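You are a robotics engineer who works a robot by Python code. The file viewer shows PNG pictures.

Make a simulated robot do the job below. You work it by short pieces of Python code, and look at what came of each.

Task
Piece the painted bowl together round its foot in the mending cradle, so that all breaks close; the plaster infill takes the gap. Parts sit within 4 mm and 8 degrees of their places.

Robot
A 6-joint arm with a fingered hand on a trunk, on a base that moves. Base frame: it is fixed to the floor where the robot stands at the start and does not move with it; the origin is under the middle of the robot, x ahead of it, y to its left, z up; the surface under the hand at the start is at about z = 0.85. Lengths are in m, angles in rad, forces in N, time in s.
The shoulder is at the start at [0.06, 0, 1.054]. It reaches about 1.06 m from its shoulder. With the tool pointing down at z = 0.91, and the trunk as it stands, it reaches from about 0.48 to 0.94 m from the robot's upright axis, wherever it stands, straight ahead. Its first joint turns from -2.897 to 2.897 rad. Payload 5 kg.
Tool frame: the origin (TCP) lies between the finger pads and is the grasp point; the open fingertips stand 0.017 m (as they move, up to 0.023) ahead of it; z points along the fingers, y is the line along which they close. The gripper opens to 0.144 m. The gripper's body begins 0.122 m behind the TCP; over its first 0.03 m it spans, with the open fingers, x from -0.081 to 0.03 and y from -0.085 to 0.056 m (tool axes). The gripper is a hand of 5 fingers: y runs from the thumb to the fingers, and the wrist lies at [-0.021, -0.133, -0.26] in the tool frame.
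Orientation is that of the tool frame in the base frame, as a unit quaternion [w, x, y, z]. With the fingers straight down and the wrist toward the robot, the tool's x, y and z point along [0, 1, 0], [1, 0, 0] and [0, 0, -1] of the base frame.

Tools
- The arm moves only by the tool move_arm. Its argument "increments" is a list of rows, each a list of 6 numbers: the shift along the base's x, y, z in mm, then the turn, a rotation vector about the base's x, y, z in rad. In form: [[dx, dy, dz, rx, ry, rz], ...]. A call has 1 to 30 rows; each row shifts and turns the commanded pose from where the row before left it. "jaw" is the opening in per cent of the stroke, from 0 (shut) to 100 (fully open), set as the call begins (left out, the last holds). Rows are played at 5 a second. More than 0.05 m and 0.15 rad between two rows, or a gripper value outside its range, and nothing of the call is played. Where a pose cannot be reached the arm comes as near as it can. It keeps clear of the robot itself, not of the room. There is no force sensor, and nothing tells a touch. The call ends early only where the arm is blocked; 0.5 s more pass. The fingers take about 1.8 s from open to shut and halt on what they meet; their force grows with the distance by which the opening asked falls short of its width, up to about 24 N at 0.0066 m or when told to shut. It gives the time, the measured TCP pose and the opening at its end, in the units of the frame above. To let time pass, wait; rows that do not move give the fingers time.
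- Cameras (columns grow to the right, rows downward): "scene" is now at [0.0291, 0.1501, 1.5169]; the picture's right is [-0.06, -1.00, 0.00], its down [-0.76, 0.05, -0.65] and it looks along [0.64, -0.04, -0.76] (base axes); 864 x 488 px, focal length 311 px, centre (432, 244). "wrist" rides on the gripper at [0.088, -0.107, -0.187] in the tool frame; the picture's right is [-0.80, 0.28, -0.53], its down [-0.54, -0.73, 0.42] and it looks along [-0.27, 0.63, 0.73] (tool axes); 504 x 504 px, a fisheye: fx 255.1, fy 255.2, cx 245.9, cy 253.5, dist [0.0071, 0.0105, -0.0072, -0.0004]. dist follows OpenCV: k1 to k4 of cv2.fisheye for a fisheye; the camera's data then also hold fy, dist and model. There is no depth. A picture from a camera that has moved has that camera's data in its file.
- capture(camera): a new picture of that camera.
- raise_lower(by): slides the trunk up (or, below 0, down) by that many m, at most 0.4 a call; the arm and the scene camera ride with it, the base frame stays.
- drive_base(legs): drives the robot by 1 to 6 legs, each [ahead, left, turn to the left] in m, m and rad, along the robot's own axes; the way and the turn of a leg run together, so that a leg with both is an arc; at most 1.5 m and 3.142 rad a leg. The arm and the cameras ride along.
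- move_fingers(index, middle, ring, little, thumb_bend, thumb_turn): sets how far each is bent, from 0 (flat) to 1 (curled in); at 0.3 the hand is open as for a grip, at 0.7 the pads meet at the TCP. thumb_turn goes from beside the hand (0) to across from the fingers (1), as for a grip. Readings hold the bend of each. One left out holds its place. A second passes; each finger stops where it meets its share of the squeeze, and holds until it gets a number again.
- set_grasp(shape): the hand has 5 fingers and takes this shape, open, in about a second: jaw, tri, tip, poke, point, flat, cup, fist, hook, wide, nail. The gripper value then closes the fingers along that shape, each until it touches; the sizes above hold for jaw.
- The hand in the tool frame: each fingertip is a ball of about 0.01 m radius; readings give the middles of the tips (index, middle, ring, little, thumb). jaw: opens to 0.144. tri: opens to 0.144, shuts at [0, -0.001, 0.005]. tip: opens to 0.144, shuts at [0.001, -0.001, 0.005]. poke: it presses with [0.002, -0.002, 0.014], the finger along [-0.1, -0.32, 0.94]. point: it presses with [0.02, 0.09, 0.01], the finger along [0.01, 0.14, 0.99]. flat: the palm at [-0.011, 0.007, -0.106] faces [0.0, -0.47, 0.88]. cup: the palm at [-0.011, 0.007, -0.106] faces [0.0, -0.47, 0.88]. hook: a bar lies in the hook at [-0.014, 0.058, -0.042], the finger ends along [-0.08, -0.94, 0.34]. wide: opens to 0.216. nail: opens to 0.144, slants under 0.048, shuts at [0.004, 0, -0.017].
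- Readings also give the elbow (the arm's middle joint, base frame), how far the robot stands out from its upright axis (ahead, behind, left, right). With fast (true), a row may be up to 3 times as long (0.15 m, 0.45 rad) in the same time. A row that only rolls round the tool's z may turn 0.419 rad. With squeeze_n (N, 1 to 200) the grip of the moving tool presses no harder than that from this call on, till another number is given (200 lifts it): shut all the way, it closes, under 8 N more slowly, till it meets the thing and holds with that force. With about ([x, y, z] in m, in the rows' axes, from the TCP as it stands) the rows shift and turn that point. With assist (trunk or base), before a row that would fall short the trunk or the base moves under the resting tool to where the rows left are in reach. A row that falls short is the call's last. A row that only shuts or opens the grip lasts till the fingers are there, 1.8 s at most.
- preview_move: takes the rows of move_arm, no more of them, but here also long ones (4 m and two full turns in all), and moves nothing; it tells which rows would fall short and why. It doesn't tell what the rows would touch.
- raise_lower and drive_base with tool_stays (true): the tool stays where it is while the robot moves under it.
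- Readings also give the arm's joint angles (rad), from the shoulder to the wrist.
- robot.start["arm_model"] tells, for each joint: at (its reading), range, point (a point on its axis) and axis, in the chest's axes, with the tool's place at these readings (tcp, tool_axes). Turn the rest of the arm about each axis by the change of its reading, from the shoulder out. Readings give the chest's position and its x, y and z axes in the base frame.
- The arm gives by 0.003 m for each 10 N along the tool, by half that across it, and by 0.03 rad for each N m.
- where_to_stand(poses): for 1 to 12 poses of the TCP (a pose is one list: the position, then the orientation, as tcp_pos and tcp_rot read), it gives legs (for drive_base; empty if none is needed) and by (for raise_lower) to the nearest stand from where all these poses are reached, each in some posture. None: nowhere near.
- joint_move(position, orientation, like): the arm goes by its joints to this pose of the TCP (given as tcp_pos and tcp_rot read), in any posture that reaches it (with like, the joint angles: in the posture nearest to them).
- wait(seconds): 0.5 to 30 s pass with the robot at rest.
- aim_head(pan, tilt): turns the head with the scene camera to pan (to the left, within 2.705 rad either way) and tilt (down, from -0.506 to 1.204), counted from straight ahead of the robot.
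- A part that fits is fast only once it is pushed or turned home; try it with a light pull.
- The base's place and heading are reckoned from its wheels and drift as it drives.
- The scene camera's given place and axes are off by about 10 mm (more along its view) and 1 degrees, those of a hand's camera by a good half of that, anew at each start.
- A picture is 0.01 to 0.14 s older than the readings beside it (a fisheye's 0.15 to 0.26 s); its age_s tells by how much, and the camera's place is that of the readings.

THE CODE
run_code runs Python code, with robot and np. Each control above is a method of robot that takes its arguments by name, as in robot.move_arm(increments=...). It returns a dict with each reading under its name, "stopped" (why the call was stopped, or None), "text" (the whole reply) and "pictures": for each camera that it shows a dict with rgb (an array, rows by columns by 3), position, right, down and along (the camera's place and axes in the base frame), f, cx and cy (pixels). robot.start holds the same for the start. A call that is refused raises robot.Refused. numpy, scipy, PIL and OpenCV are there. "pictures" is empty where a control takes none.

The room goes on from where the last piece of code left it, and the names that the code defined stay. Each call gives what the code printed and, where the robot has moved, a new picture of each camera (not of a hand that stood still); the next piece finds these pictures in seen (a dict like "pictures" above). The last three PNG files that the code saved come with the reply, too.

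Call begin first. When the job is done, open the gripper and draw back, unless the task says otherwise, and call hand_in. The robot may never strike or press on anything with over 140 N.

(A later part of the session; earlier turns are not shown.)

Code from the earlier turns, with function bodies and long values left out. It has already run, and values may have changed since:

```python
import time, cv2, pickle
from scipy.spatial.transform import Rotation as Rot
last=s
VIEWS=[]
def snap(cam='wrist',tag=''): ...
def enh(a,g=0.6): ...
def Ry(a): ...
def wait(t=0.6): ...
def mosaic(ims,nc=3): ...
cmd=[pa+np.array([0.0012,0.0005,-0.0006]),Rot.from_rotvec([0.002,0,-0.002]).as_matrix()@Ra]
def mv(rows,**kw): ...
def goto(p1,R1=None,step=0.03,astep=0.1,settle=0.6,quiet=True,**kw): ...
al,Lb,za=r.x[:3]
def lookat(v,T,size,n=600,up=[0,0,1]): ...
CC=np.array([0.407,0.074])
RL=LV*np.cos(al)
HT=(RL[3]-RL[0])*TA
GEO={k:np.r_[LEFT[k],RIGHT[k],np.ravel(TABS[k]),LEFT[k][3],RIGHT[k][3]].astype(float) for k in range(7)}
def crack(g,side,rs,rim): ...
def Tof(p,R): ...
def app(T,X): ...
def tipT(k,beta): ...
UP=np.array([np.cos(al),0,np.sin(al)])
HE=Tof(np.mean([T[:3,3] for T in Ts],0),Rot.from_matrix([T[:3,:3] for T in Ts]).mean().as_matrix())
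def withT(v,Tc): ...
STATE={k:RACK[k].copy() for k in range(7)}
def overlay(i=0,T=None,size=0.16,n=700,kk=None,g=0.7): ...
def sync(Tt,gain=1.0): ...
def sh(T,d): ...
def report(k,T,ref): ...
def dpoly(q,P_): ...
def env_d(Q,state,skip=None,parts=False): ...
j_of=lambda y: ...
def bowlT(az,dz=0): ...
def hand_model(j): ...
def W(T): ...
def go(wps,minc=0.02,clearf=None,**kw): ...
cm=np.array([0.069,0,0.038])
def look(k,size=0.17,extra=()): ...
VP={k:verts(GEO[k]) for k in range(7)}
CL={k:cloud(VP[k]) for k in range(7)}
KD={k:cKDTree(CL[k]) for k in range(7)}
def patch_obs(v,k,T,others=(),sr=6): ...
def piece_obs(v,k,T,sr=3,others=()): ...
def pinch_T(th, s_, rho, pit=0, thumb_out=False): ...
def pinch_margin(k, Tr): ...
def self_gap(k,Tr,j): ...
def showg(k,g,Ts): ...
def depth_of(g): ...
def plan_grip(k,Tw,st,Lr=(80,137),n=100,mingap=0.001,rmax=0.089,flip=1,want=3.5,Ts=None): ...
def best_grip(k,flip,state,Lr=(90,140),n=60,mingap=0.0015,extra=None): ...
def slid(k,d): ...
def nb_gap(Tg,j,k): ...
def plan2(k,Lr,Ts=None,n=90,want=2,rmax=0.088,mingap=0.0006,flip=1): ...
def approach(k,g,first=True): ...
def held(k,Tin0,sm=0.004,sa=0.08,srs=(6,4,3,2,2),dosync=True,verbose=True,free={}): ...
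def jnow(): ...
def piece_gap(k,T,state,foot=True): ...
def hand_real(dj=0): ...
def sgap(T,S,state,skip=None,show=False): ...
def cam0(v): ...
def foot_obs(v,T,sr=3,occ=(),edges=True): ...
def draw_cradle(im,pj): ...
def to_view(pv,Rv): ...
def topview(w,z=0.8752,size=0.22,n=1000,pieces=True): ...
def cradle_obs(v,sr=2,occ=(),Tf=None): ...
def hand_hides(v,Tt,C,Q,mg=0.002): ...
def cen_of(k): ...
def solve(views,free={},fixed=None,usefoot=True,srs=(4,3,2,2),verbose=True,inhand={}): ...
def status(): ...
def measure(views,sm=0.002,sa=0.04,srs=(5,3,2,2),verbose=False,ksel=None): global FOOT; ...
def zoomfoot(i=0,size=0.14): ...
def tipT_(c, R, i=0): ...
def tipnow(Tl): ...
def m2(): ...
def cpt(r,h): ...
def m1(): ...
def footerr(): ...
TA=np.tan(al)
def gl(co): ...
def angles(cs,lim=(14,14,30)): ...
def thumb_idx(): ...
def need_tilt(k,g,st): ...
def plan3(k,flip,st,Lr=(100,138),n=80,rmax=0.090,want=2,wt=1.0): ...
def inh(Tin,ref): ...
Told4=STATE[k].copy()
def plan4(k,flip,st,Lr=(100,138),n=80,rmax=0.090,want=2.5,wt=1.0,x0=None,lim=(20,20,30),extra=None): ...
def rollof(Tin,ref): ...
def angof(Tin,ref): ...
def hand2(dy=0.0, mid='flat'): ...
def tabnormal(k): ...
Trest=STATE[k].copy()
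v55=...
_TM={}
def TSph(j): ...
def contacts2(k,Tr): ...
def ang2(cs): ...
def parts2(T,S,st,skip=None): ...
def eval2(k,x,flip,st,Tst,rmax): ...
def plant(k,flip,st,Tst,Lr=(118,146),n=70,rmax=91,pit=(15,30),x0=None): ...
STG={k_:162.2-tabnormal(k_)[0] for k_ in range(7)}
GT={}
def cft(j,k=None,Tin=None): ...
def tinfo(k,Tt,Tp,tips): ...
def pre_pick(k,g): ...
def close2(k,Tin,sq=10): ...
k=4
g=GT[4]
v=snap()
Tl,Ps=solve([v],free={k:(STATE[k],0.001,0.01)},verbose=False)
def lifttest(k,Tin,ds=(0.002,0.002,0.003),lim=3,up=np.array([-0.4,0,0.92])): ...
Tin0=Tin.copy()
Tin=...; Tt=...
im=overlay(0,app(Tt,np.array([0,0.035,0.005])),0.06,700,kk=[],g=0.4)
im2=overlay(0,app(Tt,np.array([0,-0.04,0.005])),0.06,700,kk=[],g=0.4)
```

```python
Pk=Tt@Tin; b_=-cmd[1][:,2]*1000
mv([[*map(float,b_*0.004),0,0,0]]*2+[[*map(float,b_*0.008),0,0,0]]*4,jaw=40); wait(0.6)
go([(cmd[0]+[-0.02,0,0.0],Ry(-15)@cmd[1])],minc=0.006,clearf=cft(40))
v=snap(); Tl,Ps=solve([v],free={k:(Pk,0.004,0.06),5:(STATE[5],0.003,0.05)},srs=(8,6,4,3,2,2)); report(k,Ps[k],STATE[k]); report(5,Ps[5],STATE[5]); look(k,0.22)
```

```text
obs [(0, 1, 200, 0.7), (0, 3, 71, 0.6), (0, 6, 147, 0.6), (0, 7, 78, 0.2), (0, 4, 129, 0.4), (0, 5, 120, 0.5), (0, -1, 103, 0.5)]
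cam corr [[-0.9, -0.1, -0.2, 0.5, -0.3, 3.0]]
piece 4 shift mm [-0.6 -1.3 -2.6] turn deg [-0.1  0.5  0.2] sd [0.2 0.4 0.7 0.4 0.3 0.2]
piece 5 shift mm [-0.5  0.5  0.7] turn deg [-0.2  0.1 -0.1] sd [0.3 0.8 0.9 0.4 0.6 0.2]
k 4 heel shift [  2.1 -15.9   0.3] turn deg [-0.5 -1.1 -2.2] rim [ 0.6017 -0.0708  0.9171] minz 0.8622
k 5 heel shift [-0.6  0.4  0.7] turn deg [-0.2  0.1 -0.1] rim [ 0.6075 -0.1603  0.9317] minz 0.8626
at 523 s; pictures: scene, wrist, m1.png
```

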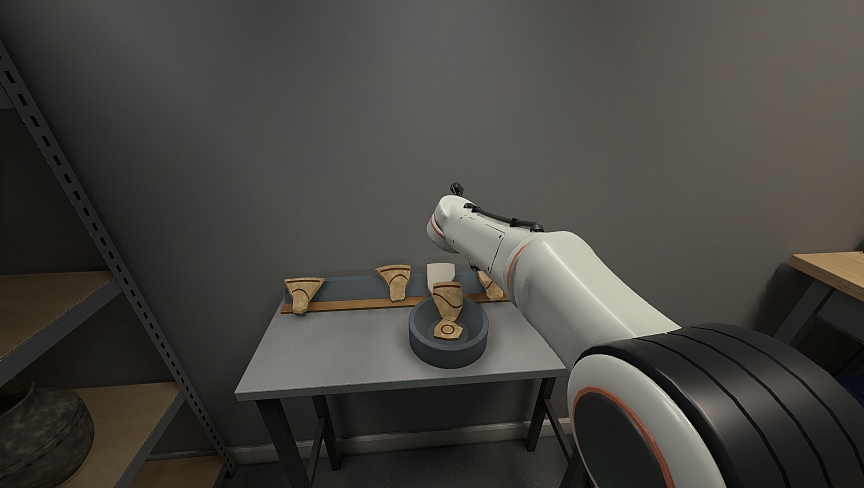

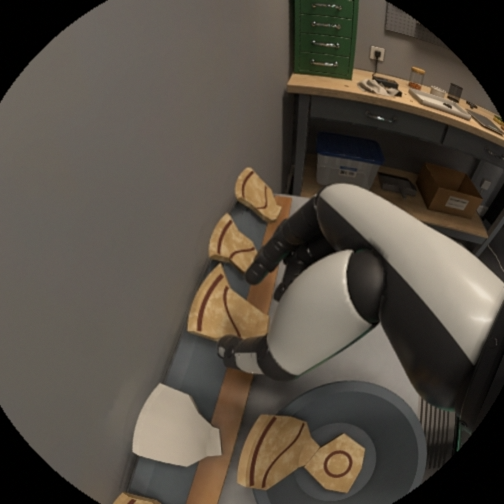

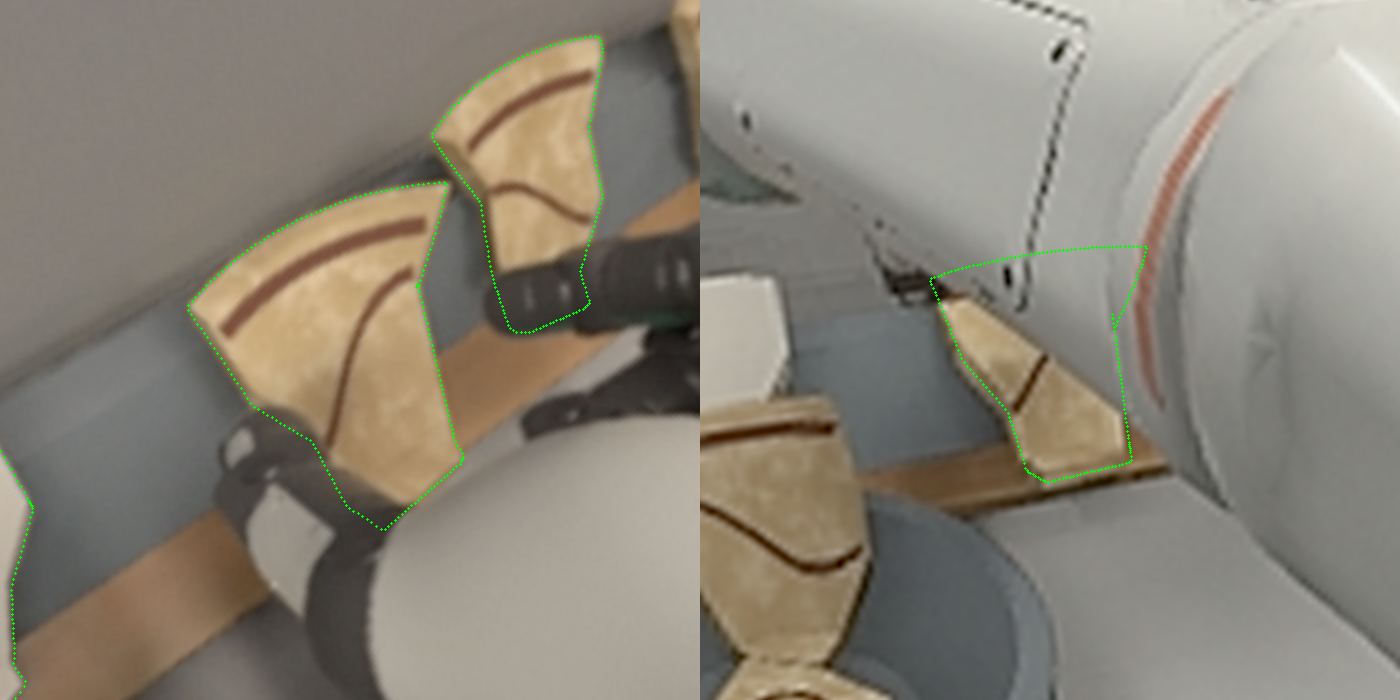

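```python
STATE[4]=Ps[4]; sync(Tl[0])
def facept(k,side,r):
    # point, outward normal of the break face (side 0 left, 1 right) at radius r (m)
    def P(r): th=float(np.ravel(crack(GEO[k],side,np.array([r]),0.1))[0]); return np.array([r*np.cos(th),r*np.sin(th)])
    t=P(r+0.0005)-P(r-0.0005); t/=np.linalg.norm(t); n=np.array([-t[1],t[0]])*(1 if side==0 else -1)
    return np.r_[P(r),0.005+np.clip((r-RL[0])*TA,0,HT)],np.r_[n,0]
for k_ in range(7):
    print(k_,[[ (r_,int(round(np.degrees(np.arcsin(-facept(k_,s_,r_/1000)[1][0]))))) for r_ in (50,56,60,64,68,72,76,80,84,88,92,96)] for s_ in (0,1)])
def gripT(k,ri,rt,di,dt,tilt,flip=1):
    # ri, rt: radii of the index's and thumb's contact (mm); di, dt: mm under the top edge; tilt: tool z from the vertical (deg, outward)
    si,st_=(1,0) if flip else (0,1)
    pi,ni=facept(k,si,ri/1000); pt,nt=facept(k,st_,rt/1000); pi[2]-=di/1000; pt[2]-=dt/1000
    ci=pi+ni*0.0092; ct=pt+nt*0.008
    z0=np.array([np.sin(np.radians(tilt)),0,-np.cos(np.radians(tilt))]); y=ci-ct
    for it in range(3):
        y=(ci-z0*0.0022-ct); y/=np.linalg.norm(y); z0=z0-y*(z0@y); z0/=np.linalg.norm(z0)
    R=np.stack([np.cross(y,z0),y,z0],1); w=(ci-ct)@y; o=ci-R@np.array([0.0003,w/2-0.0005,0.006])
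    u=(pt-pi)/np.linalg.norm(pt-pi); A=np.degrees(np.arccos([-u@ni,u@nt])); jc=float(j_of(w/2-0.0005))
    hinge=pi+(pt-pi)*(-pi[1]/(pt[1]-pi[1]))
    return dict(Tr=Tof(o,R),jc=jc,jo=jc+7,A=A,hinge=hinge,flip=flip,par=(ri,rt,di,dt,tilt))
def showt(k,g,st=None,az=None):
    st=STATE if st is None else st; az=STG[k] if az is None else az
    for b in range(0,25):
        if parts2(bowlT(az)@tipT(k,b)@g['Tr'],TSph(g['jc']+4),st,k).get('cradle',30)>0: break
    g['beta']=b; print(k,g['par'],'A',g['A'].round(0),'jc %.0f'%g['jc'],'hinge x %.0f'%(g['hinge'][0]*1000),'rack',parts2(st[k]@g['Tr'],TSph(g['jo']),st,k),'closed',parts2(st[k]@g['Tr'],TSph(g['jc']),st,k).get('rack'),'beta',b,parts2(bowlT(az)@tipT(k,b)@g['Tr'],TSph(g['jc']+4),st,k))
for ri,rt in ((74,84),(76,85),(78,86)):
    for tilt in (35,45):
        for d_ in (2,4): showt(4,gripT(4,ri,rt,d_,d_+1,tilt))
```

```text
sync [-1.1  0.6  0.9] [-2. -6. -0.]
0 [[(50, 9), (56, 9), (60, 9), (64, 54), (68, 54), (72, 54), (76, 54), (80, 51), (84, 51), (88, 51), (92, 51), (96, 43)], [(50, 5), (56, 5), (60, 5), (64, 51), (68, 51), (72, 51), (76, 51), (80, 60), (84, 60), (88, 60), (92, 60), (96, 40)]]
1 [[(50, 40), (56, 40), (60, 40), (64, 43), (68, 43), (72, 43), (76, 43), (80, -6), (84, -6), (88, -6), (92, -6), (96, 3)], [(50, 50), (56, 50), (60, 50), (64, 2), (68, 2), (72, 2), (76, 2), (80, -13), (84, -13), (88, -13), (92, -13), (96, -15)]]
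2 [[(50, 4), (56, 4), (60, 4), (64, 48), (68, 48), (72, 48), (76, 48), (80, 65), (84, 65), (88, 65), (92, 65), (96, 66)], [(50, 5), (56, 5), (60, 5), (64, 49), (68, 49), (72, 49), (76, 49), (80, 10), (84, 10), (88, 10), (92, 10), (96, 8)]]
3 [[(50, 50), (56, 50), (60, 50), (64, 0), (68, 0), (72, 0), (76, 0), (80, -3), (84, -3), (88, -3), (92, -3), (96, 13)], [(50, 36), (56, 36), (60, 36), (64, 56), (68, 56), (72, 56), (76, 56), (80, 0), (84, 0), (88, 0), (92, 0), (96, 6)]]
4 [[(50, 8), (56, 8), (60, 8), (64, 53), (68, 53), (72, 53), (76, 53), (80, 15), (84, 15), (88, 15), (92, 15), (96, 18)], [(50, 10), (56, 10), (60, 10), (64, 10), (68, 10), (72, 10), (76, 10), (80, 57), (84, 57), (88, 57), (92, 57), (96, 49)]]
5 [[(50, 13), (56, 13), (60, 13), (64, -5), (68, -5), (72, -5), (76, -5), (80, 47), (84, 47), (88, 47), (92, 47), (96, 42)], [(50, 40), (56, 40), (60, 40), (64, -7), (68, -7), (72, -7), (76, -7), (80, 30), (84, 30), (88, 30), (92, 30), (96, 28)]]
6 [[(50, 48), (56, 48), (60, 48), (64, 4), (68, 4), (72, 4), (76, 4), (80, 43), (84, 43), (88, 43), (92, 43), (96, 45)], [(50, 48), (56, 48), (60, 48), (64, -1), (68, -1), (72, -1), (76, -1), (80, 4), (84, 4), (88, 4), (92, 4), (96, 11)]]
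4 (74, 84, 2, 3, 35) A [11. 22.] jc 44 hinge x 71 rack {'wall': 18.9, 'rack': 1.0, 3: 31.6, 5: 12.9} closed 1.3 beta 9 {'cradle': 0.1, 1: 8.9}
4 (74, 84, 4, 5, 35) A [11. 22.] jc 44 hinge x 71 rack {'wall': 19.4, 'rack': 0.2, 3: 31.3, 5: 12.2} closed 0.5 beta 12 {'cradle': 0.3, 1: 1.2}
4 (74, 84, 2, 3, 45) A [11. 22.] jc 44 hinge x 71 rack {'rack': 0.9, 3: 31.6, 5: 13.4} closed 1.3 beta 9 {'cradle': 0.1, 1: -7.6}
4 (74, 84, 4, 5, 45) A [11. 22.] jc 44 hinge x 71 rack {'rack': 0.1, 3: 31.2, 5: 12.8} closed 0.4 beta 12 {'cradle': 0.2, 1: -14.5}
4 (76, 85, 2, 3, 35) A [11. 21.] jc 44 hinge x 73 rack {'wall': 18.0, 'rack': 0.7, 3: 31.4, 5: 12.5} closed 1.0 beta 5 {'cradle': 0.3, 1: 20.8}
4 (76, 85, 4, 5, 35) A [11. 21.] jc 44 hinge x 73 rack {'wall': 18.5, 'rack': -0.2, 3: 31.0, 5: 11.9} closed 0.1 beta 9 {'cradle': 0.6, 1: 10.5}
4 (76, 85, 2, 3, 45) A [11. 21.] jc 44 hinge x 73 rack {'rack': 0.6, 3: 31.3, 5: 13.0} closed 0.9 beta 5 {'cradle': 0.3, 1: 3.0}
4 (76, 85, 4, 5, 45) A [11. 21.] jc 44 hinge x 73 rack {'rack': -0.3, 3: 31.0, 5: 12.3} closed 0.1 beta 9 {'cradle': 0.5, 1: -6.2}
4 (78, 86, 2, 3, 35) A [53. 20.] jc 42 hinge x 74 rack {'wall': 12.0, 'rack': 0.2, 3: 29.7, 5: 18.9} closed 0.7 beta 0 {'cradle': 0.2}
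4 (78, 86, 4, 5, 35) A [53. 20.] jc 42 hinge x 74 rack {'wall': 12.5, 'rack': -0.9, 3: 29.4, 5: 18.2} closed -0.2 beta 3 {'cradle': 0.3, 1: 26.6}
4 (78, 86, 2, 3, 45) A [53. 20.] jc 42 hinge x 74 rack {'rack': 0.2, 3: 29.5, 5: 19.4} closed 0.6 beta 0 {'cradle': 0.2, 1: 15.7}
4 (78, 86, 4, 5, 45) A [53. 20.] jc 42 hinge x 74 rack {'rack': -0.9, 3: 29.1, 5: 18.7} closed -0.3 beta 3 {'cradle': 0.3, 1: 8.0}
at 523 s; pictures: none, as the robot has not moved
```

```python
k=4; g=gripT(4,73.5,83,2,3.5,34); showt(4,g)
Pk=pre_pick(k,g)
Tg=approach(k,g)
v=snap(); Tl,Ps=solve([v],free={k:(STATE[k],0.001,0.01)},verbose=False); tinfo(k,Tl[0],Ps[k],v['tips']); Tin=np.linalg.inv(Tl[0])@Ps[k]; look(k,0.15)
```

```text
4 (73.5, 83, 2, 3.5, 34) A [11. 21.] jc 43 hinge x 70 rack {'wall': 16.7, 'rack': 1.2, 3: 31.9, 5: 13.3} closed 1.5 beta 10 {'cradle': 0.5, 1: 7.7}
k 4 heel shift [-0.1  0.6  1.4] turn deg [0.4 0.  0.2] rim [ 0.602  -0.0705  0.9184] minz 0.8635
sync [ 1.3  1.5 -2.1] [-0.  4.  2.]
sync [-1.1 -0.9 -0.4] [0. 3. 2.]
sync [1.  0.4 1.3] [-1. -3.  1.]
sync [-0.  -0.2  0. ] [-3. -2.  1.]
off (tool axes) [-0.9  0.4 -1.3]
sync [-1.3 -0.3  0.9] [-2.  7. -7.]
off (tool axes) [ 0.7 -0.4  0.3]
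sync [0.8 0.3 0. ] [ 6. -1.  3.]
   idx dist 12.1 at r 80.4 az -22.8 n(tool) [ 0.56 -0.8   0.19] h -4.8
   th dist 12.4 at r 85.2 az 27.2 n(tool) [0.32 0.94 0.09] h -6.7
at 534 s; pictures: scene, wrist, m1.png
```

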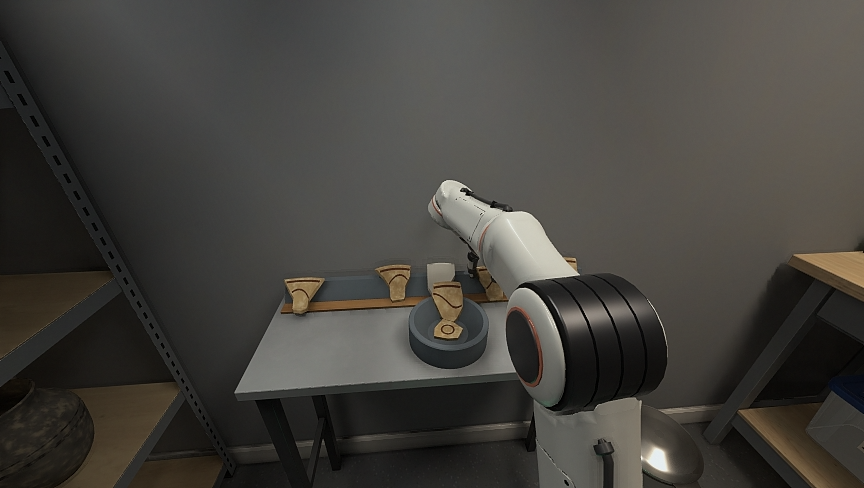

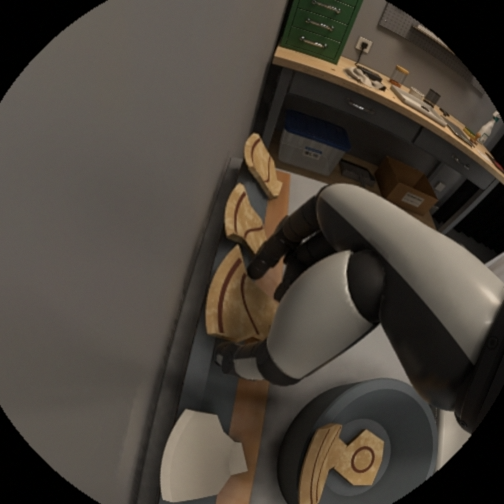

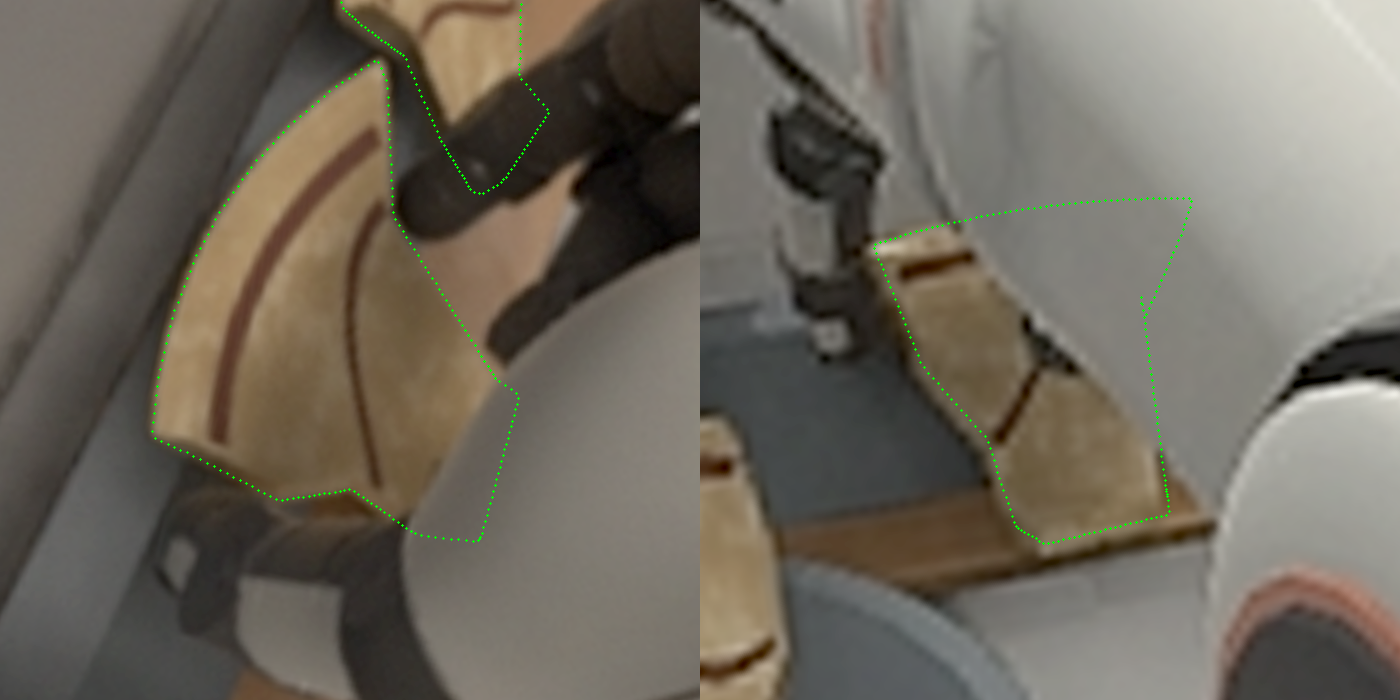

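```python
goto(cmd[0]-STATE[k][:3,:3]@UP*0.002,step=0.002)
v=snap(); Tl,Ps=solve([v],free={k:(STATE[k],0.001,0.01)},verbose=False); tinfo(k,Tl[0],Ps[k],v['tips']); Tin=np.linalg.inv(Tl[0])@Ps[k]; Tinp=Tin.copy()
Tt,Tin=close2(k,Tin,9)
if angof(Tin,Tinp)<3: Tt,Tin=lifttest(k,Tin,ds=(0.0015,0.0015,0.002,0.002),lim=2.5)
look(k,0.15)
```

```text
idx dist 13.9 at r 72.1 az -22.2 n(tool) [ 0.02 -0.99  0.15] h -4.6
   th dist 12.7 at r 83.5 az 27.5 n(tool) [0.33 0.94 0.09] h -6.5
  in-hand change: centre [-0.3  1.   0.5] deg [ 0.4  0.2 -1. ] [[-0.0014, 0.0397, 0.0059], [-0.0122, -0.0045, -0.0781], [-0.0003, -0.0417, 0.0041]]
  in-hand change: centre [-0.2  0.7  0. ] deg [0.8 0.2 0.6] [[-0.0003, 0.0389, 0.0059], [-0.0122, -0.0027, -0.0838], [-0.0017, -0.0407, 0.0045]]
   idx dist 8.3 at r 71.2 az -22.3 n(tool) [ 0.01 -0.99  0.12] h -1.9
   th dist 6.3 at r 80.3 az 28.0 n(tool) [0.33 0.94 0.09] h -3.7
k 4 heel shift [-0.3  1.   0.2] turn deg [0.9 0.3 0.8] rim [ 0.6018 -0.0701  0.917 ] minz 0.8624
  in-hand change: centre [ 1.7 -2.3 -1.5] deg [4.8 0.5 4. ] [[0.0004, 0.0342, 0.0054], [-0.0122, -0.0027, -0.0838], [-0.001, -0.0381, 0.0036]]
  minz 0.8629 0.0533
SLIP
   idx dist 6.5 at r 72.1 az -22.2 n(tool) [ 0.3  -0.15  0.94] h 6.1
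   th dist 6.5 at r 81.7 az 27.8 n(tool) [0.34 0.91 0.25] h -5.4
at 541 s; pictures: scene, wrist, m1.png
```

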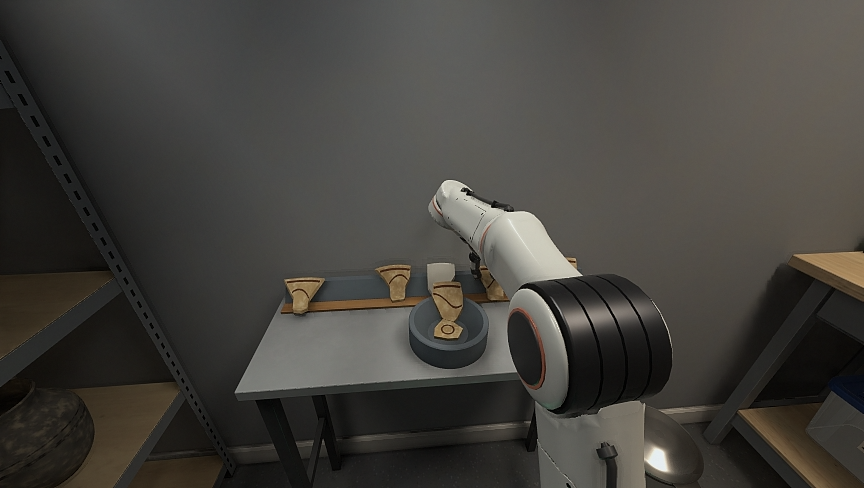

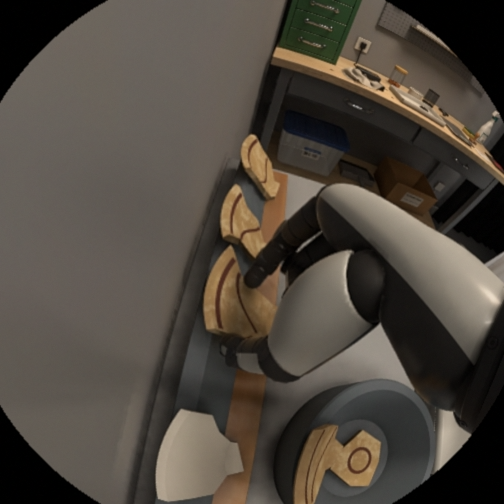

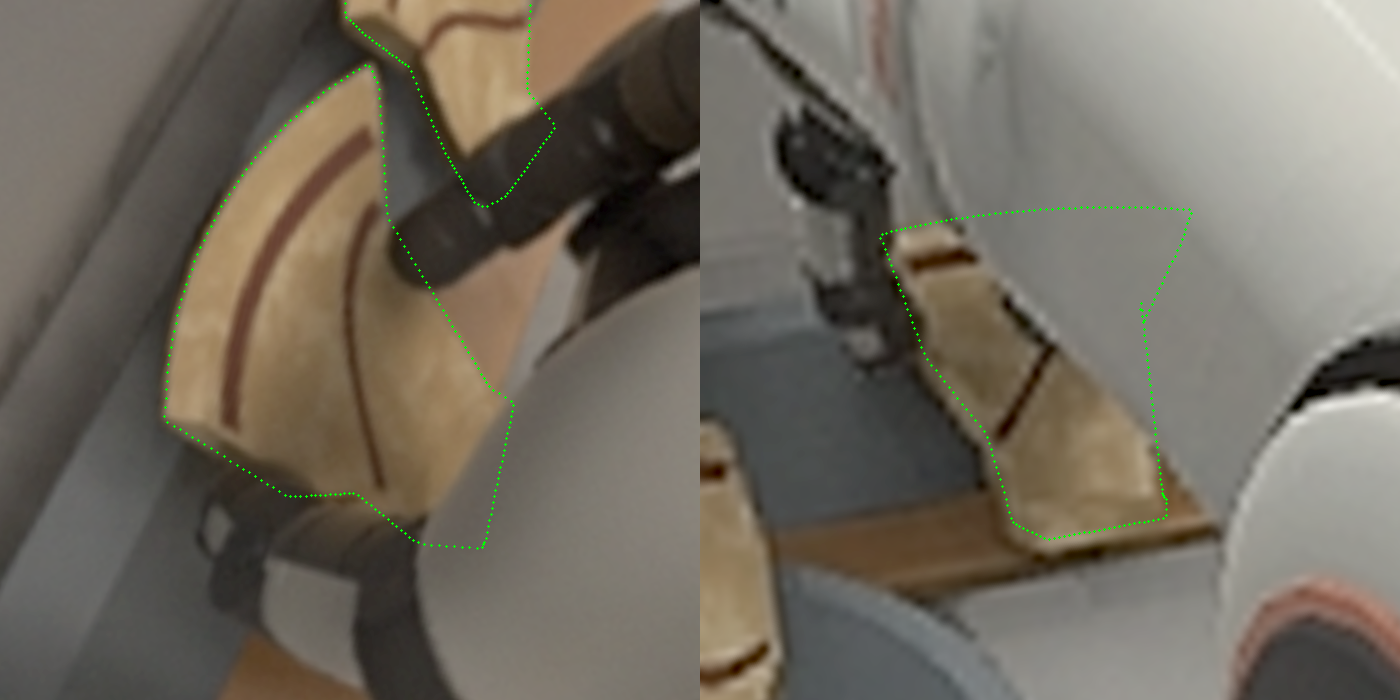

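```python
def tipview(v_,i,size=0.05,n=500,g=0.4,rads=(0.007,0.01)):
    C=cam0(v_); w=withT(v_,C); Tt_=C@np.linalg.inv(HE); c=app(Tt_,np.array(v_['tips'][i]))
    im,pj=lookat(w,c,size,n,up=list(-Tt_[:3,2])); im=enh(im,g)
    for r_ in rads: cv2.circle(im,(n//2,n//2),int(r_/size*n),(0,255,0),1,cv2.LINE_AA)
    for ax,col in zip(range(3),((255,0,0),(0,200,0),(0,0,255))):
        P=pj(np.array([c,c+Tt_[:3,ax]*0.01])); cv2.line(im,tuple(int(a_) for a_ in P[0]),tuple(int(a_) for a_ in P[1]),col,1,cv2.LINE_AA)
    return im
wv=[v_ for v_ in VIEWS if v_['cam']=='wrist']
mosaic([tipview(v55,0),tipview(wv[-4],0),tipview(wv[-2],0),tipview(wv[-1],0),tipview(v55,4),tipview(wv[-2],4)],3).save('m1.png')
```

```text
at 541 s; pictures: m1.png
```

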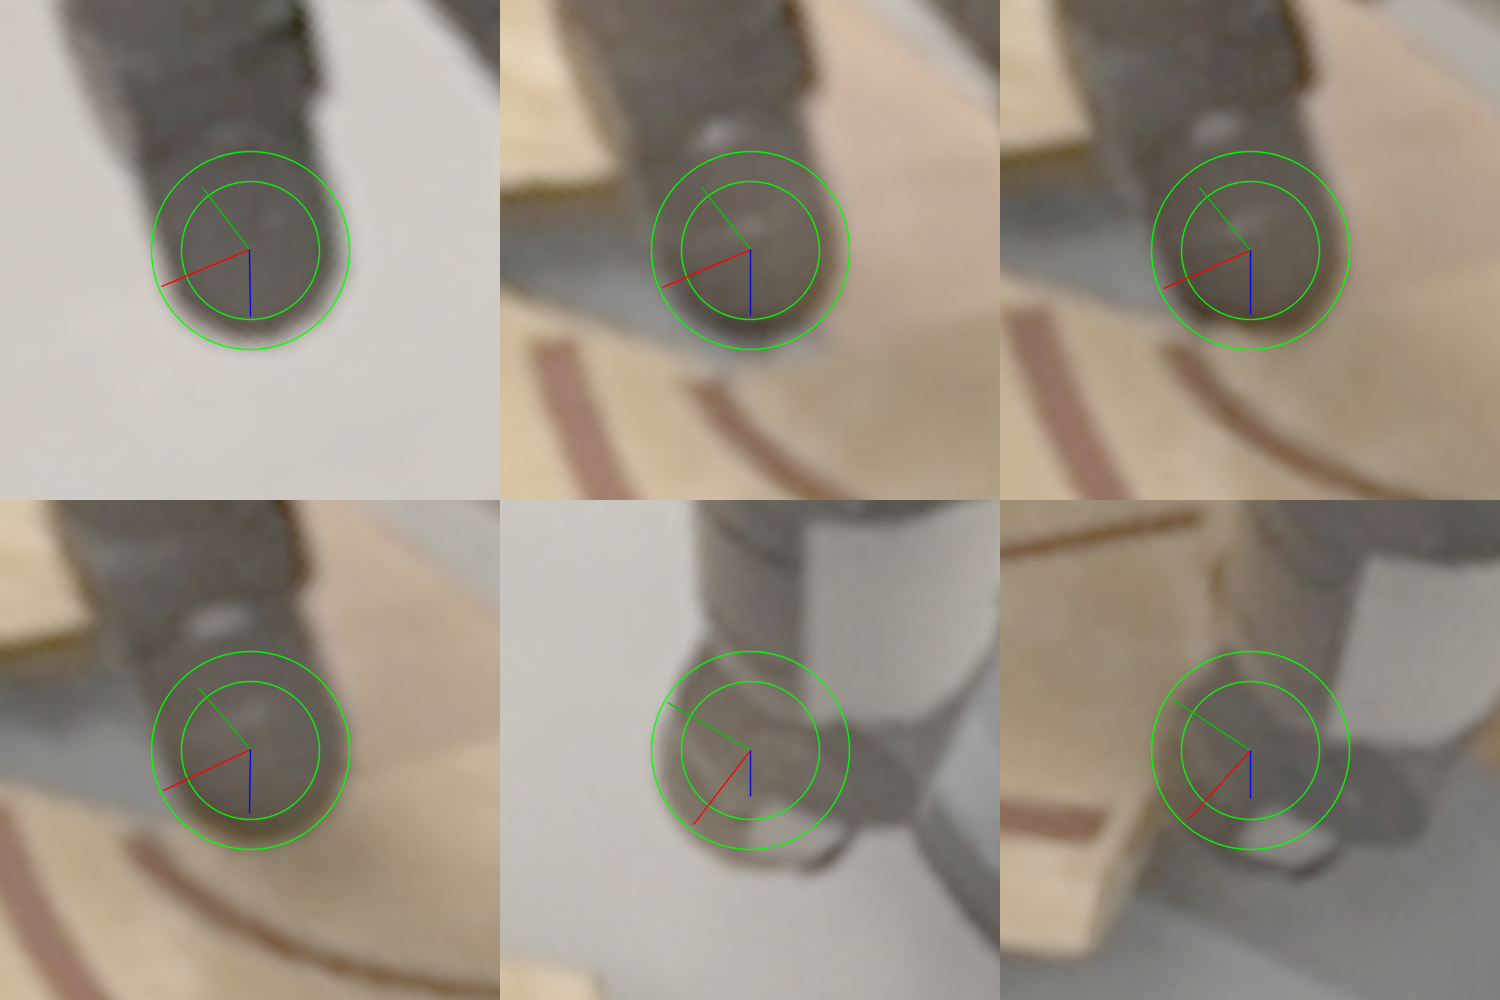

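```python
Pk=Tt@Tin; mv([[0]*6]*3,jaw=52); wait(0.5)
v=snap(); Tl,Ps=solve([v],free={k:(Pk,0.003,0.06)},srs=(7,5,3,2,2),verbose=False); report(k,Ps[k],STATE[k]); STATE[k]=Ps[k]; sync(Tl[0]); tinfo(k,Tl[0],Ps[k],v['tips'])
def faceinfo(k,c,side):
    out=[]
    for r0,r1 in ((0.046,0.0615),(0.0615,0.0775),(0.0775,0.0938)):
        p,n_=facept(k,side,(r0+r1)/2); d=(c-p)@n_; q=c-n_*d; r_=np.hypot(*q[:2]); zt=0.005+(r_-RL[0])*TA
        if r0-0.006<r_<r1+0.006: out.append('d %.1f r %.1f under top %.1f'%(d*1000,r_*1000,(zt-q[2])*1000))
    return out
wv=[(i,v_) for i,v_ in enumerate(VIEWS) if v_['cam']=='wrist' and i>100]
Ti=None
for i,v_ in wv:
    t_=np.array(v_['tips'])
    if v_['tp'][0]>0.55 and v_['tp'][2]<0.915 and t_[0,1]<0.0435 and t_[0,1]>0.033:
        Tt_=cam0(v_)@np.linalg.inv(HE); best=None
        for P0 in (Told4,Trest,Pk):
            if abs(app(P0,cm)[1]-v_['tp'][1])<0.012: best=P0
        if best is None: best=Trest
        Tl_,Ps_=solve([v_],free={k:(best,0.005,0.08)},srs=(9,6,4,3,2),verbose=False); A_=np.linalg.inv(Ps_[k])@Tl_[0]
        print(i,'x%.0f'%(t_[0,0]*1000),'idx',faceinfo(k,app(A_,t_[0]),1),'| mid',faceinfo(k,app(A_,t_[1]),1) if t_[1,2]>0 else '','| th',faceinfo(k,app(A_,t_[4]),0)[-1:])
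```

```text
k 4 heel shift [-0.5 -0.1  0.4] turn deg [ 1.6  0.5 -0.3] rim [ 0.6017 -0.0732  0.917 ] minz 0.8627
sync [-0.1 -1.2 -0.1] [-0.  1. -1.]
   idx dist 16.0 at r 81.2 az -23.1 n(tool) [ 0.61 -0.74  0.26] h -3.3
   th dist 14.6 at r 84.2 az 27.4 n(tool) [0.31 0.94 0.1 ] h -8.1
158 x11 idx ['d 12.4 r 78.2 under top 11.0', 'd 8.0 r 85.4 under top 20.3'] | mid ['d 9.8 r 61.0 under top 5.0', 'd 9.8 r 61.0 under top 4.9', 'd 19.0 r 73.9 under top 21.5'] | th ['d 7.6 r 82.7 under top 3.5']
160 x12 idx ['d 10.1 r 73.5 under top -2.3', 'd 9.9 r 81.3 under top 7.6'] | mid ['d 7.4 r 55.3 under top -8.9'] | th ['d 6.8 r 82.1 under top 5.7']
161 x11 idx ['d 6.1 r 71.1 under top -7.7', 'd 9.0 r 77.5 under top 0.5'] | mid ['d 5.5 r 54.6 under top -12.4'] | th ['d 7.0 r 83.0 under top 6.4']
174 x12 idx ['d 10.3 r 75.7 under top 7.5', 'd 8.4 r 82.7 under top 16.4'] | mid ['d 9.8 r 61.1 under top 9.4', 'd 9.8 r 61.1 under top 9.4', 'd 19.0 r 74.0 under top 25.9'] | th ['d 7.4 r 81.8 under top 3.2']
175 x12 idx ['d 10.3 r 75.7 under top 7.6', 'd 8.4 r 82.7 under top 16.5'] | mid ['d 9.9 r 61.2 under top 9.5', 'd 9.9 r 61.1 under top 9.5', 'd 19.0 r 74.1 under top 26.0'] | th ['d 7.4 r 81.9 under top 3.4']
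176 x12 idx ['d 10.3 r 75.7 under top 7.6', 'd 8.4 r 82.7 under top 16.6'] | mid ['d 9.8 r 61.1 under top 9.5', 'd 9.8 r 61.1 under top 9.4', 'd 19.0 r 74.1 under top 26.0'] | th ['d 7.4 r 81.9 under top 3.4']
177 x12 idx ['d 10.4 r 75.7 under top 7.6', 'd 8.5 r 82.7 under top 16.6'] | mid ['d 9.9 r 61.2 under top 9.5', 'd 9.9 r 61.1 under top 9.5', 'd 19.1 r 74.1 under top 26.1'] | th ['d 7.3 r 82.0 under top 3.8']
179 x12 idx ['d 10.3 r 75.4 under top 6.7', 'd 8.6 r 82.5 under top 15.8'] | mid ['d 9.9 r 61.3 under top 9.5', 'd 9.9 r 61.3 under top 9.5', 'd 18.9 r 74.2 under top 26.1'] | th ['d 7.5 r 83.1 under top 5.9']
180 x12 idx ['d 10.1 r 75.1 under top 5.9', 'd 8.7 r 82.2 under top 14.9'] | mid ['d 9.9 r 61.3 under top 9.0', 'd 9.9 r 61.2 under top 8.9', 'd 18.9 r 74.1 under top 25.5'] | th ['d 8.1 r 82.7 under top 5.6']
181 x12 idx ['d 9.5 r 76.0 under top 7.6', 'd 7.6 r 82.4 under top 15.8'] | mid ['d 9.5 r 60.6 under top 7.3', 'd 9.5 r 60.6 under top 7.2', 'd 19.1 r 73.6 under top 23.8'] | th ['d 7.8 r 82.9 under top 6.4']
182 x13 idx ['d 9.7 r 75.5 under top 5.3', 'd 8.1 r 82.2 under top 13.8'] | mid ['d 9.0 r 60.8 under top 7.1', 'd 9.0 r 60.8 under top 7.1', 'd 18.6 r 73.4 under top 23.2'] | th ['d 7.2 r 80.8 under top 3.3']
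183 x13 idx ['d 9.7 r 75.3 under top 4.6', 'd 8.3 r 82.1 under top 13.3'] | mid ['d 9.0 r 60.6 under top 6.5', 'd 9.0 r 60.6 under top 6.5', 'd 18.8 r 73.3 under top 22.7'] | th ['d 7.3 r 80.5 under top 2.6']
184 x13 idx ['d 9.6 r 75.3 under top 4.6', 'd 8.2 r 82.0 under top 13.2'] | mid ['d 8.9 r 60.4 under top 6.1', 'd 8.9 r 60.4 under top 6.1', 'd 18.9 r 73.1 under top 22.4'] | th ['d 7.4 r 80.6 under top 2.7']
185 x13 idx ['d 9.6 r 75.3 under top 4.6', 'd 8.2 r 82.0 under top 13.2'] | mid ['d 8.9 r 60.4 under top 6.1', 'd 8.9 r 60.4 under top 6.1', 'd 18.9 r 73.2 under top 22.4'] | th ['d 7.4 r 80.6 under top 2.7']
186 x13 idx ['d 9.5 r 75.2 under top 4.5', 'd 8.2 r 81.9 under top 13.0'] | mid ['d 8.9 r 60.4 under top 6.0', 'd 8.9 r 60.4 under top 5.9', 'd 18.9 r 73.1 under top 22.2'] | th ['d 7.4 r 80.5 under top 2.5']
187 x13 idx ['d 9.0 r 74.3 under top 3.4', 'd 8.6 r 81.1 under top 12.1'] | mid ['d 14.3 r 59.4 under top 4.0', 'd 14.3 r 59.4 under top 4.0', 'd 23.3 r 75.6 under top 24.8'] | th ['d 7.2 r 81.0 under top 2.5']
188 x13 idx ['d 9.0 r 74.2 under top 3.3', 'd 8.6 r 81.0 under top 12.0'] | mid ['d 14.2 r 59.3 under top 3.9', 'd 14.2 r 59.3 under top 3.8', 'd 23.4 r 75.6 under top 24.7'] | th ['d 7.2 r 80.9 under top 2.3']
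190 x13 idx ['d 9.1 r 74.2 under top 3.4', 'd 8.7 r 81.1 under top 12.1'] | mid ['d 14.3 r 59.4 under top 4.0', 'd 14.3 r 59.3 under top 3.9', 'd 23.4 r 75.7 under top 24.8'] | th ['d 7.2 r 81.0 under top 2.6']
191 x12 idx ['d 8.1 r 74.1 under top 3.8', 'd 8.1 r 80.4 under top 11.9'] | mid ['d 15.1 r 59.8 under top 5.5', 'd 15.1 r 59.8 under top 5.4', 'd 23.6 r 76.4 under top 26.7'] | th ['d 7.2 r 81.0 under top 2.7']
192 x12 idx ['d 8.1 r 74.1 under top 3.7', 'd 8.1 r 80.4 under top 11.8'] | mid ['d 15.1 r 59.8 under top 5.4', 'd 15.1 r 59.8 under top 5.4', 'd 23.6 r 76.4 under top 26.7'] | th ['d 7.2 r 81.0 under top 2.5']
223 x-1 idx ['d 9.4 r 71.7 under top 2.2', 'd 10.7 r 79.8 under top 12.5'] | mid  | th ['d 6.7 r 80.5 under top 3.0']
224 x-0 idx ['d 8.4 r 71.4 under top 0.3', 'd 10.3 r 79.0 under top 10.0'] | mid  | th ['d 6.3 r 80.4 under top 3.9']
225 x0 idx ['d 1.1 r 67.1 under top -10.2', 'd 1.1 r 67.1 under top -10.2', 'd 8.5 r 72.4 under top -3.5'] | mid  | th ['d 6.5 r 81.6 under top 6.5']
at 543 s; pictures: scene, wrist
```

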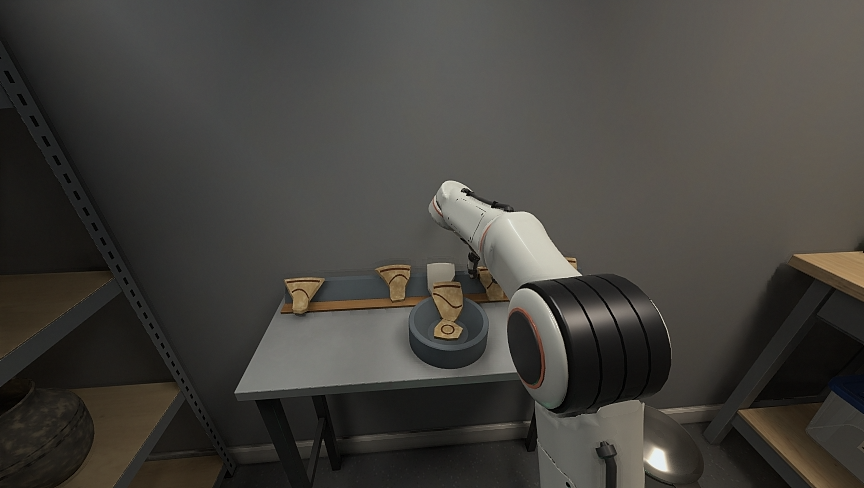

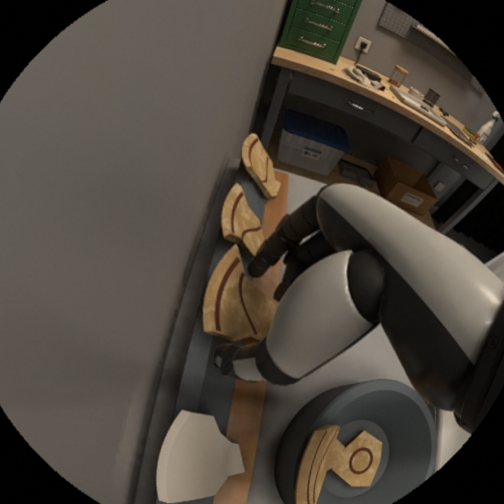

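```python
_TM.clear()
_TS0=TSph
def TSph(j):
    S=_TS0(j); S[0,3]=0.009; S[1,3]=0.0095; return S
print(TSph(50)[:2])
k=4; g=gripT(4,74.5,82,8,5.5,34); showt(4,g)
for par in [(72,82,8,5.5,34),(68,81,8,6,34),(58,58,7,5,28)]: showt(4,gripT(4,*par))
```

```text
[[ 0.0003  0.046   0.0057  0.009 ]
 [ 0.     -0.0471  0.004   0.0095]]
4 (74.5, 82, 8, 5.5, 34) A [13. 20.] jc 43 hinge x 71 rack {'wall': 17.7, 'table': 33.5, 'rack': 2.5, 5: 9.5} closed 2.6 beta 16 {'cradle': 0.5, 1: -8.6}
4 (72, 82, 8, 5.5, 34) A [14. 24.] jc 44 hinge x 69 rack {'wall': 17.1, 'table': 30.7, 'rack': 2.4, 5: 10.2} closed 2.6 beta 18 {'cradle': 0.2, 1: -15.5}
4 (68, 81, 8, 6, 34) A [16. 27.] jc 43 hinge x 66 rack {'wall': 18.2, 'table': 26.7, 'rack': 2.5, 5: 13.3} closed 2.8 beta 24 {'table': 33.3, 'cradle': -14.4, 1: -16.8}
4 (58, 58, 7, 5, 28) A [9. 9.] jc 30 hinge x 53 rack {'wall': 19.5, 'table': 18.5, 'rack': 6.5, 5: 17.7} closed 6.5 beta 24 {'table': 25.1, 'cradle': -17.9, 1: -17.7}
at 543 s; pictures: none, as the robot has not moved
```

```python
for par in [(82,73.5,7,3,34),(82,73.5,7,3,28),(84,73.5,7,3,28),(84,73.5,7,3,22),(58,58,7,4,22),(58,58,7,4,28)]: showt(4,gripT(4,*par,flip=0))
g=gripT(4,82,73.5,7,3,30,flip=0); Tg=STATE[4]@g['Tr']; back=-Tg[:3,2]
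Ts=bowlT(155)@tipT(4,9)@g['Tr']
print('here',np.round(last['joint angles'],2))
ch=None
for nm,T_ in (('rack',Tg),('stage',Ts)):
    r_=robot.where_to_stand(poses=[[*map(float,T_[:3,3]),*map(float,np.roll(Rot.from_matrix(T_[:3,:3]).as_quat(),1))]]); print(nm,r_['text'][:300])
```

```text
4 (82, 73.5, 7, 3, 34) A [19.  9.] jc 43 hinge x 70 rack {'wall': 28.3, 'rack': 2.9, 3: 33.7, 5: 11.1} closed 3.0 beta 12 {'wall': -4.5, 'cradle': 0.7}
4 (82, 73.5, 7, 3, 28) A [19.  9.] jc 43 hinge x 70 rack {'wall': 20.2, 'rack': 2.9, 3: 33.7, 5: 10.7} closed 3.0 beta 12 {'wall': 13.9, 'cradle': 0.7}
4 (84, 73.5, 7, 3, 28) A [22.  9.] jc 43 hinge x 71 rack {'wall': 18.6, 'rack': 2.1, 3: 33.9, 5: 11.0} closed 2.2 beta 11 {'wall': 14.3, 'cradle': 0.1}
4 (84, 73.5, 7, 3, 22) A [22.  9.] jc 43 hinge x 71 rack {'wall': 6.6, 'rack': 2.0, 3: 34.0, 5: 10.4} closed 2.2 beta 11 {'wall': 34.1, 'cradle': 0.1}
4 (58, 58, 7, 4, 22) A [10. 10.] jc 30 hinge x 53 rack {'wall': 30.8, 'table': 19.3, 'rack': 7.1, 5: 17.8} closed 7.3 beta 24 {'wall': -13.4, 'rack': 31.0, 'cradle': -1.6, 3: 1.5}
4 (58, 58, 7, 4, 28) A [10. 10.] jc 30 hinge x 53 rack {'table': 19.3, 'rack': 7.1, 5: 18.4} closed 7.3 beta 24 {'wall': -30.8, 'rack': 10.1, 'cradle': -1.6, 1: 12.8, 3: -19.2}
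here [-0.11  0.32  0.    1.44 -1.11  1.51  1.69]
rack legs: [[0.075, 0.0, 0.0]]
by: 0.0
stage legs: [[0.075, 0.075, 0.0]]
by: 0.1
at 543 s; pictures: scene, wrist
```

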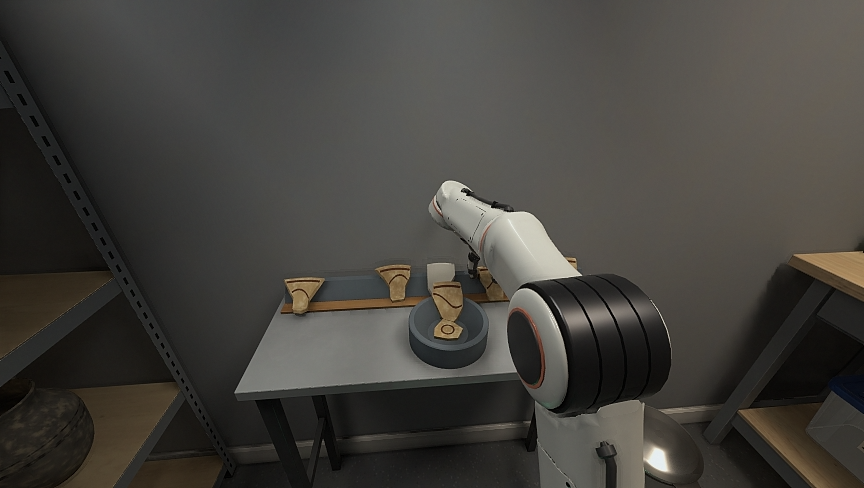

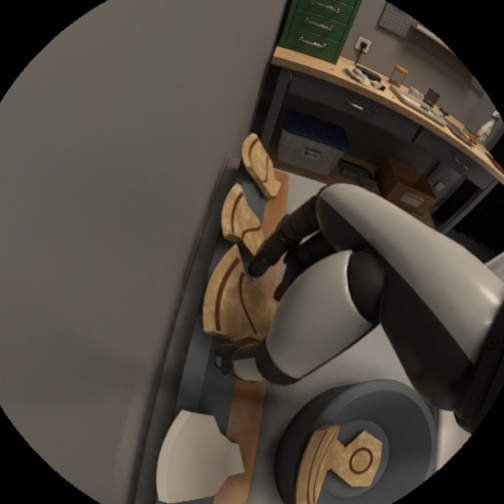

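```python
def rollT(k,gam,side):
    # roll about the line on the outer surface under the given side's edge (0 left, 1 right); the other side rises
    a_=np.r_[facept(k,side,0.047)[0][:2],0.0013]; b_=np.r_[facept(k,side,0.0757)[0][:2],0.038]; ax=(b_-a_)/np.linalg.norm(b_-a_)
    R=Rot.from_rotvec(ax*np.radians(gam)*(-1 if side==0 else 1)).as_matrix(); return Tof(a_-R@a_,R)
def settle_T(k,T,st):
    # shift the piece as low and as far out as cradle and foot allow
    Q0=app(T,CL[k][::5]); cs=np.array([[-0.01,0.84],[-0.01,0.8702],[0.046,0.8702],[0.0757,0.9082],[0.09,0.9082],[0.09,0.84]])
    dz=0.8702-Q0[:,2].min()
    for it in range(12):
        Q=Q0+[0,0,dz]; d=dpoly(np.c_[np.hypot(*(Q[:,:2]-CC).T),Q[:,2]],cs).min()
        if d>-5e-5: break
        dz+=-d/0.616
    return sh(T,[0,0,dz])
def stage_opts(k,Tr,S,az,st=None,side=0,gams=(0,4,8,12),show=True,need=0.0):
    st=STATE if st is None else st; out=[]
    for gam in gams:
        for b in np.arange(0,26,1.0):
            T=settle_T(k,bowlT(az)@tipT(k,b)@rollT(k,gam,side),st); pr=parts2(T@Tr,S,st,k)
            if pr.get('cradle',30)>need: break
        out.append((gam,b,T,pr))
        if show: print('  roll',gam,'beta',b,'com up %.1f'%((app(T,cm)[2]-0.8702-cm[2])*1000),pr,piece_gap(k,T,st))
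    return out
print(app(rollT(4,5,0),facept(4,1,0.075)[0])-facept(4,1,0.075)[0])
for par in [(74.5,82,7,5,31),(74.5,82,5,5,31)]:
    g=gripT(4,*par); showt(4,g); stage_opts(4,g['Tr'],TSph(g['jc']+2),155)
```

```text
[-0.0046  0.0004  0.0029]
4 (74.5, 82, 7, 5, 31) A [12. 20.] jc 43 hinge x 71 rack {'wall': 6.6, 'table': 34.5, 'rack': 2.7, 5: 9.6} closed 2.9 beta 15 {'cradle': 0.7, 1: -0.7}
  roll 0 beta 14.0 com up 8.6 {'cradle': 0.7, 1: 1.5} {'cradle': 0.0, 'foot': -0.8}
  roll 4 beta 8.0 com up 6.5 {'cradle': 0.5, 1: 14.1} {'cradle': 0.1, 'foot': -2.2}
  roll 8 beta 2.0 com up 4.3 {'cradle': 0.6, 1: 26.6} {'cradle': 0.0, 'foot': -2.9}
  roll 12 beta 0.0 com up 4.5 {'cradle': 1.6, 1: 29.0} {'cradle': -0.0, 'foot': -2.8}
4 (74.5, 82, 5, 5, 31) A [11. 19.] jc 43 hinge x 71 rack {'wall': 6.1, 'rack': 2.6, 5: 10.3} closed 2.9 beta 12 {'cradle': 0.5, 1: 7.9}
  roll 0 beta 11.0 com up 7.0 {'cradle': 0.3, 1: 10.2} {'cradle': 0.0, 'foot': -0.6}
  roll 4 beta 6.0 com up 5.3 {'cradle': 0.8, 1: 20.6} {'cradle': 0.0, 'foot': -2.1}
  roll 8 beta 0.0 com up 3.0 {'cradle': 0.8} {'cradle': -0.0, 'foot': -2.9}
  roll 12 beta 0.0 com up 4.5 {'cradle': 1.5} {'cradle': -0.0, 'foot': -2.8}
at 543 s; pictures: none, as the robot has not moved
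```

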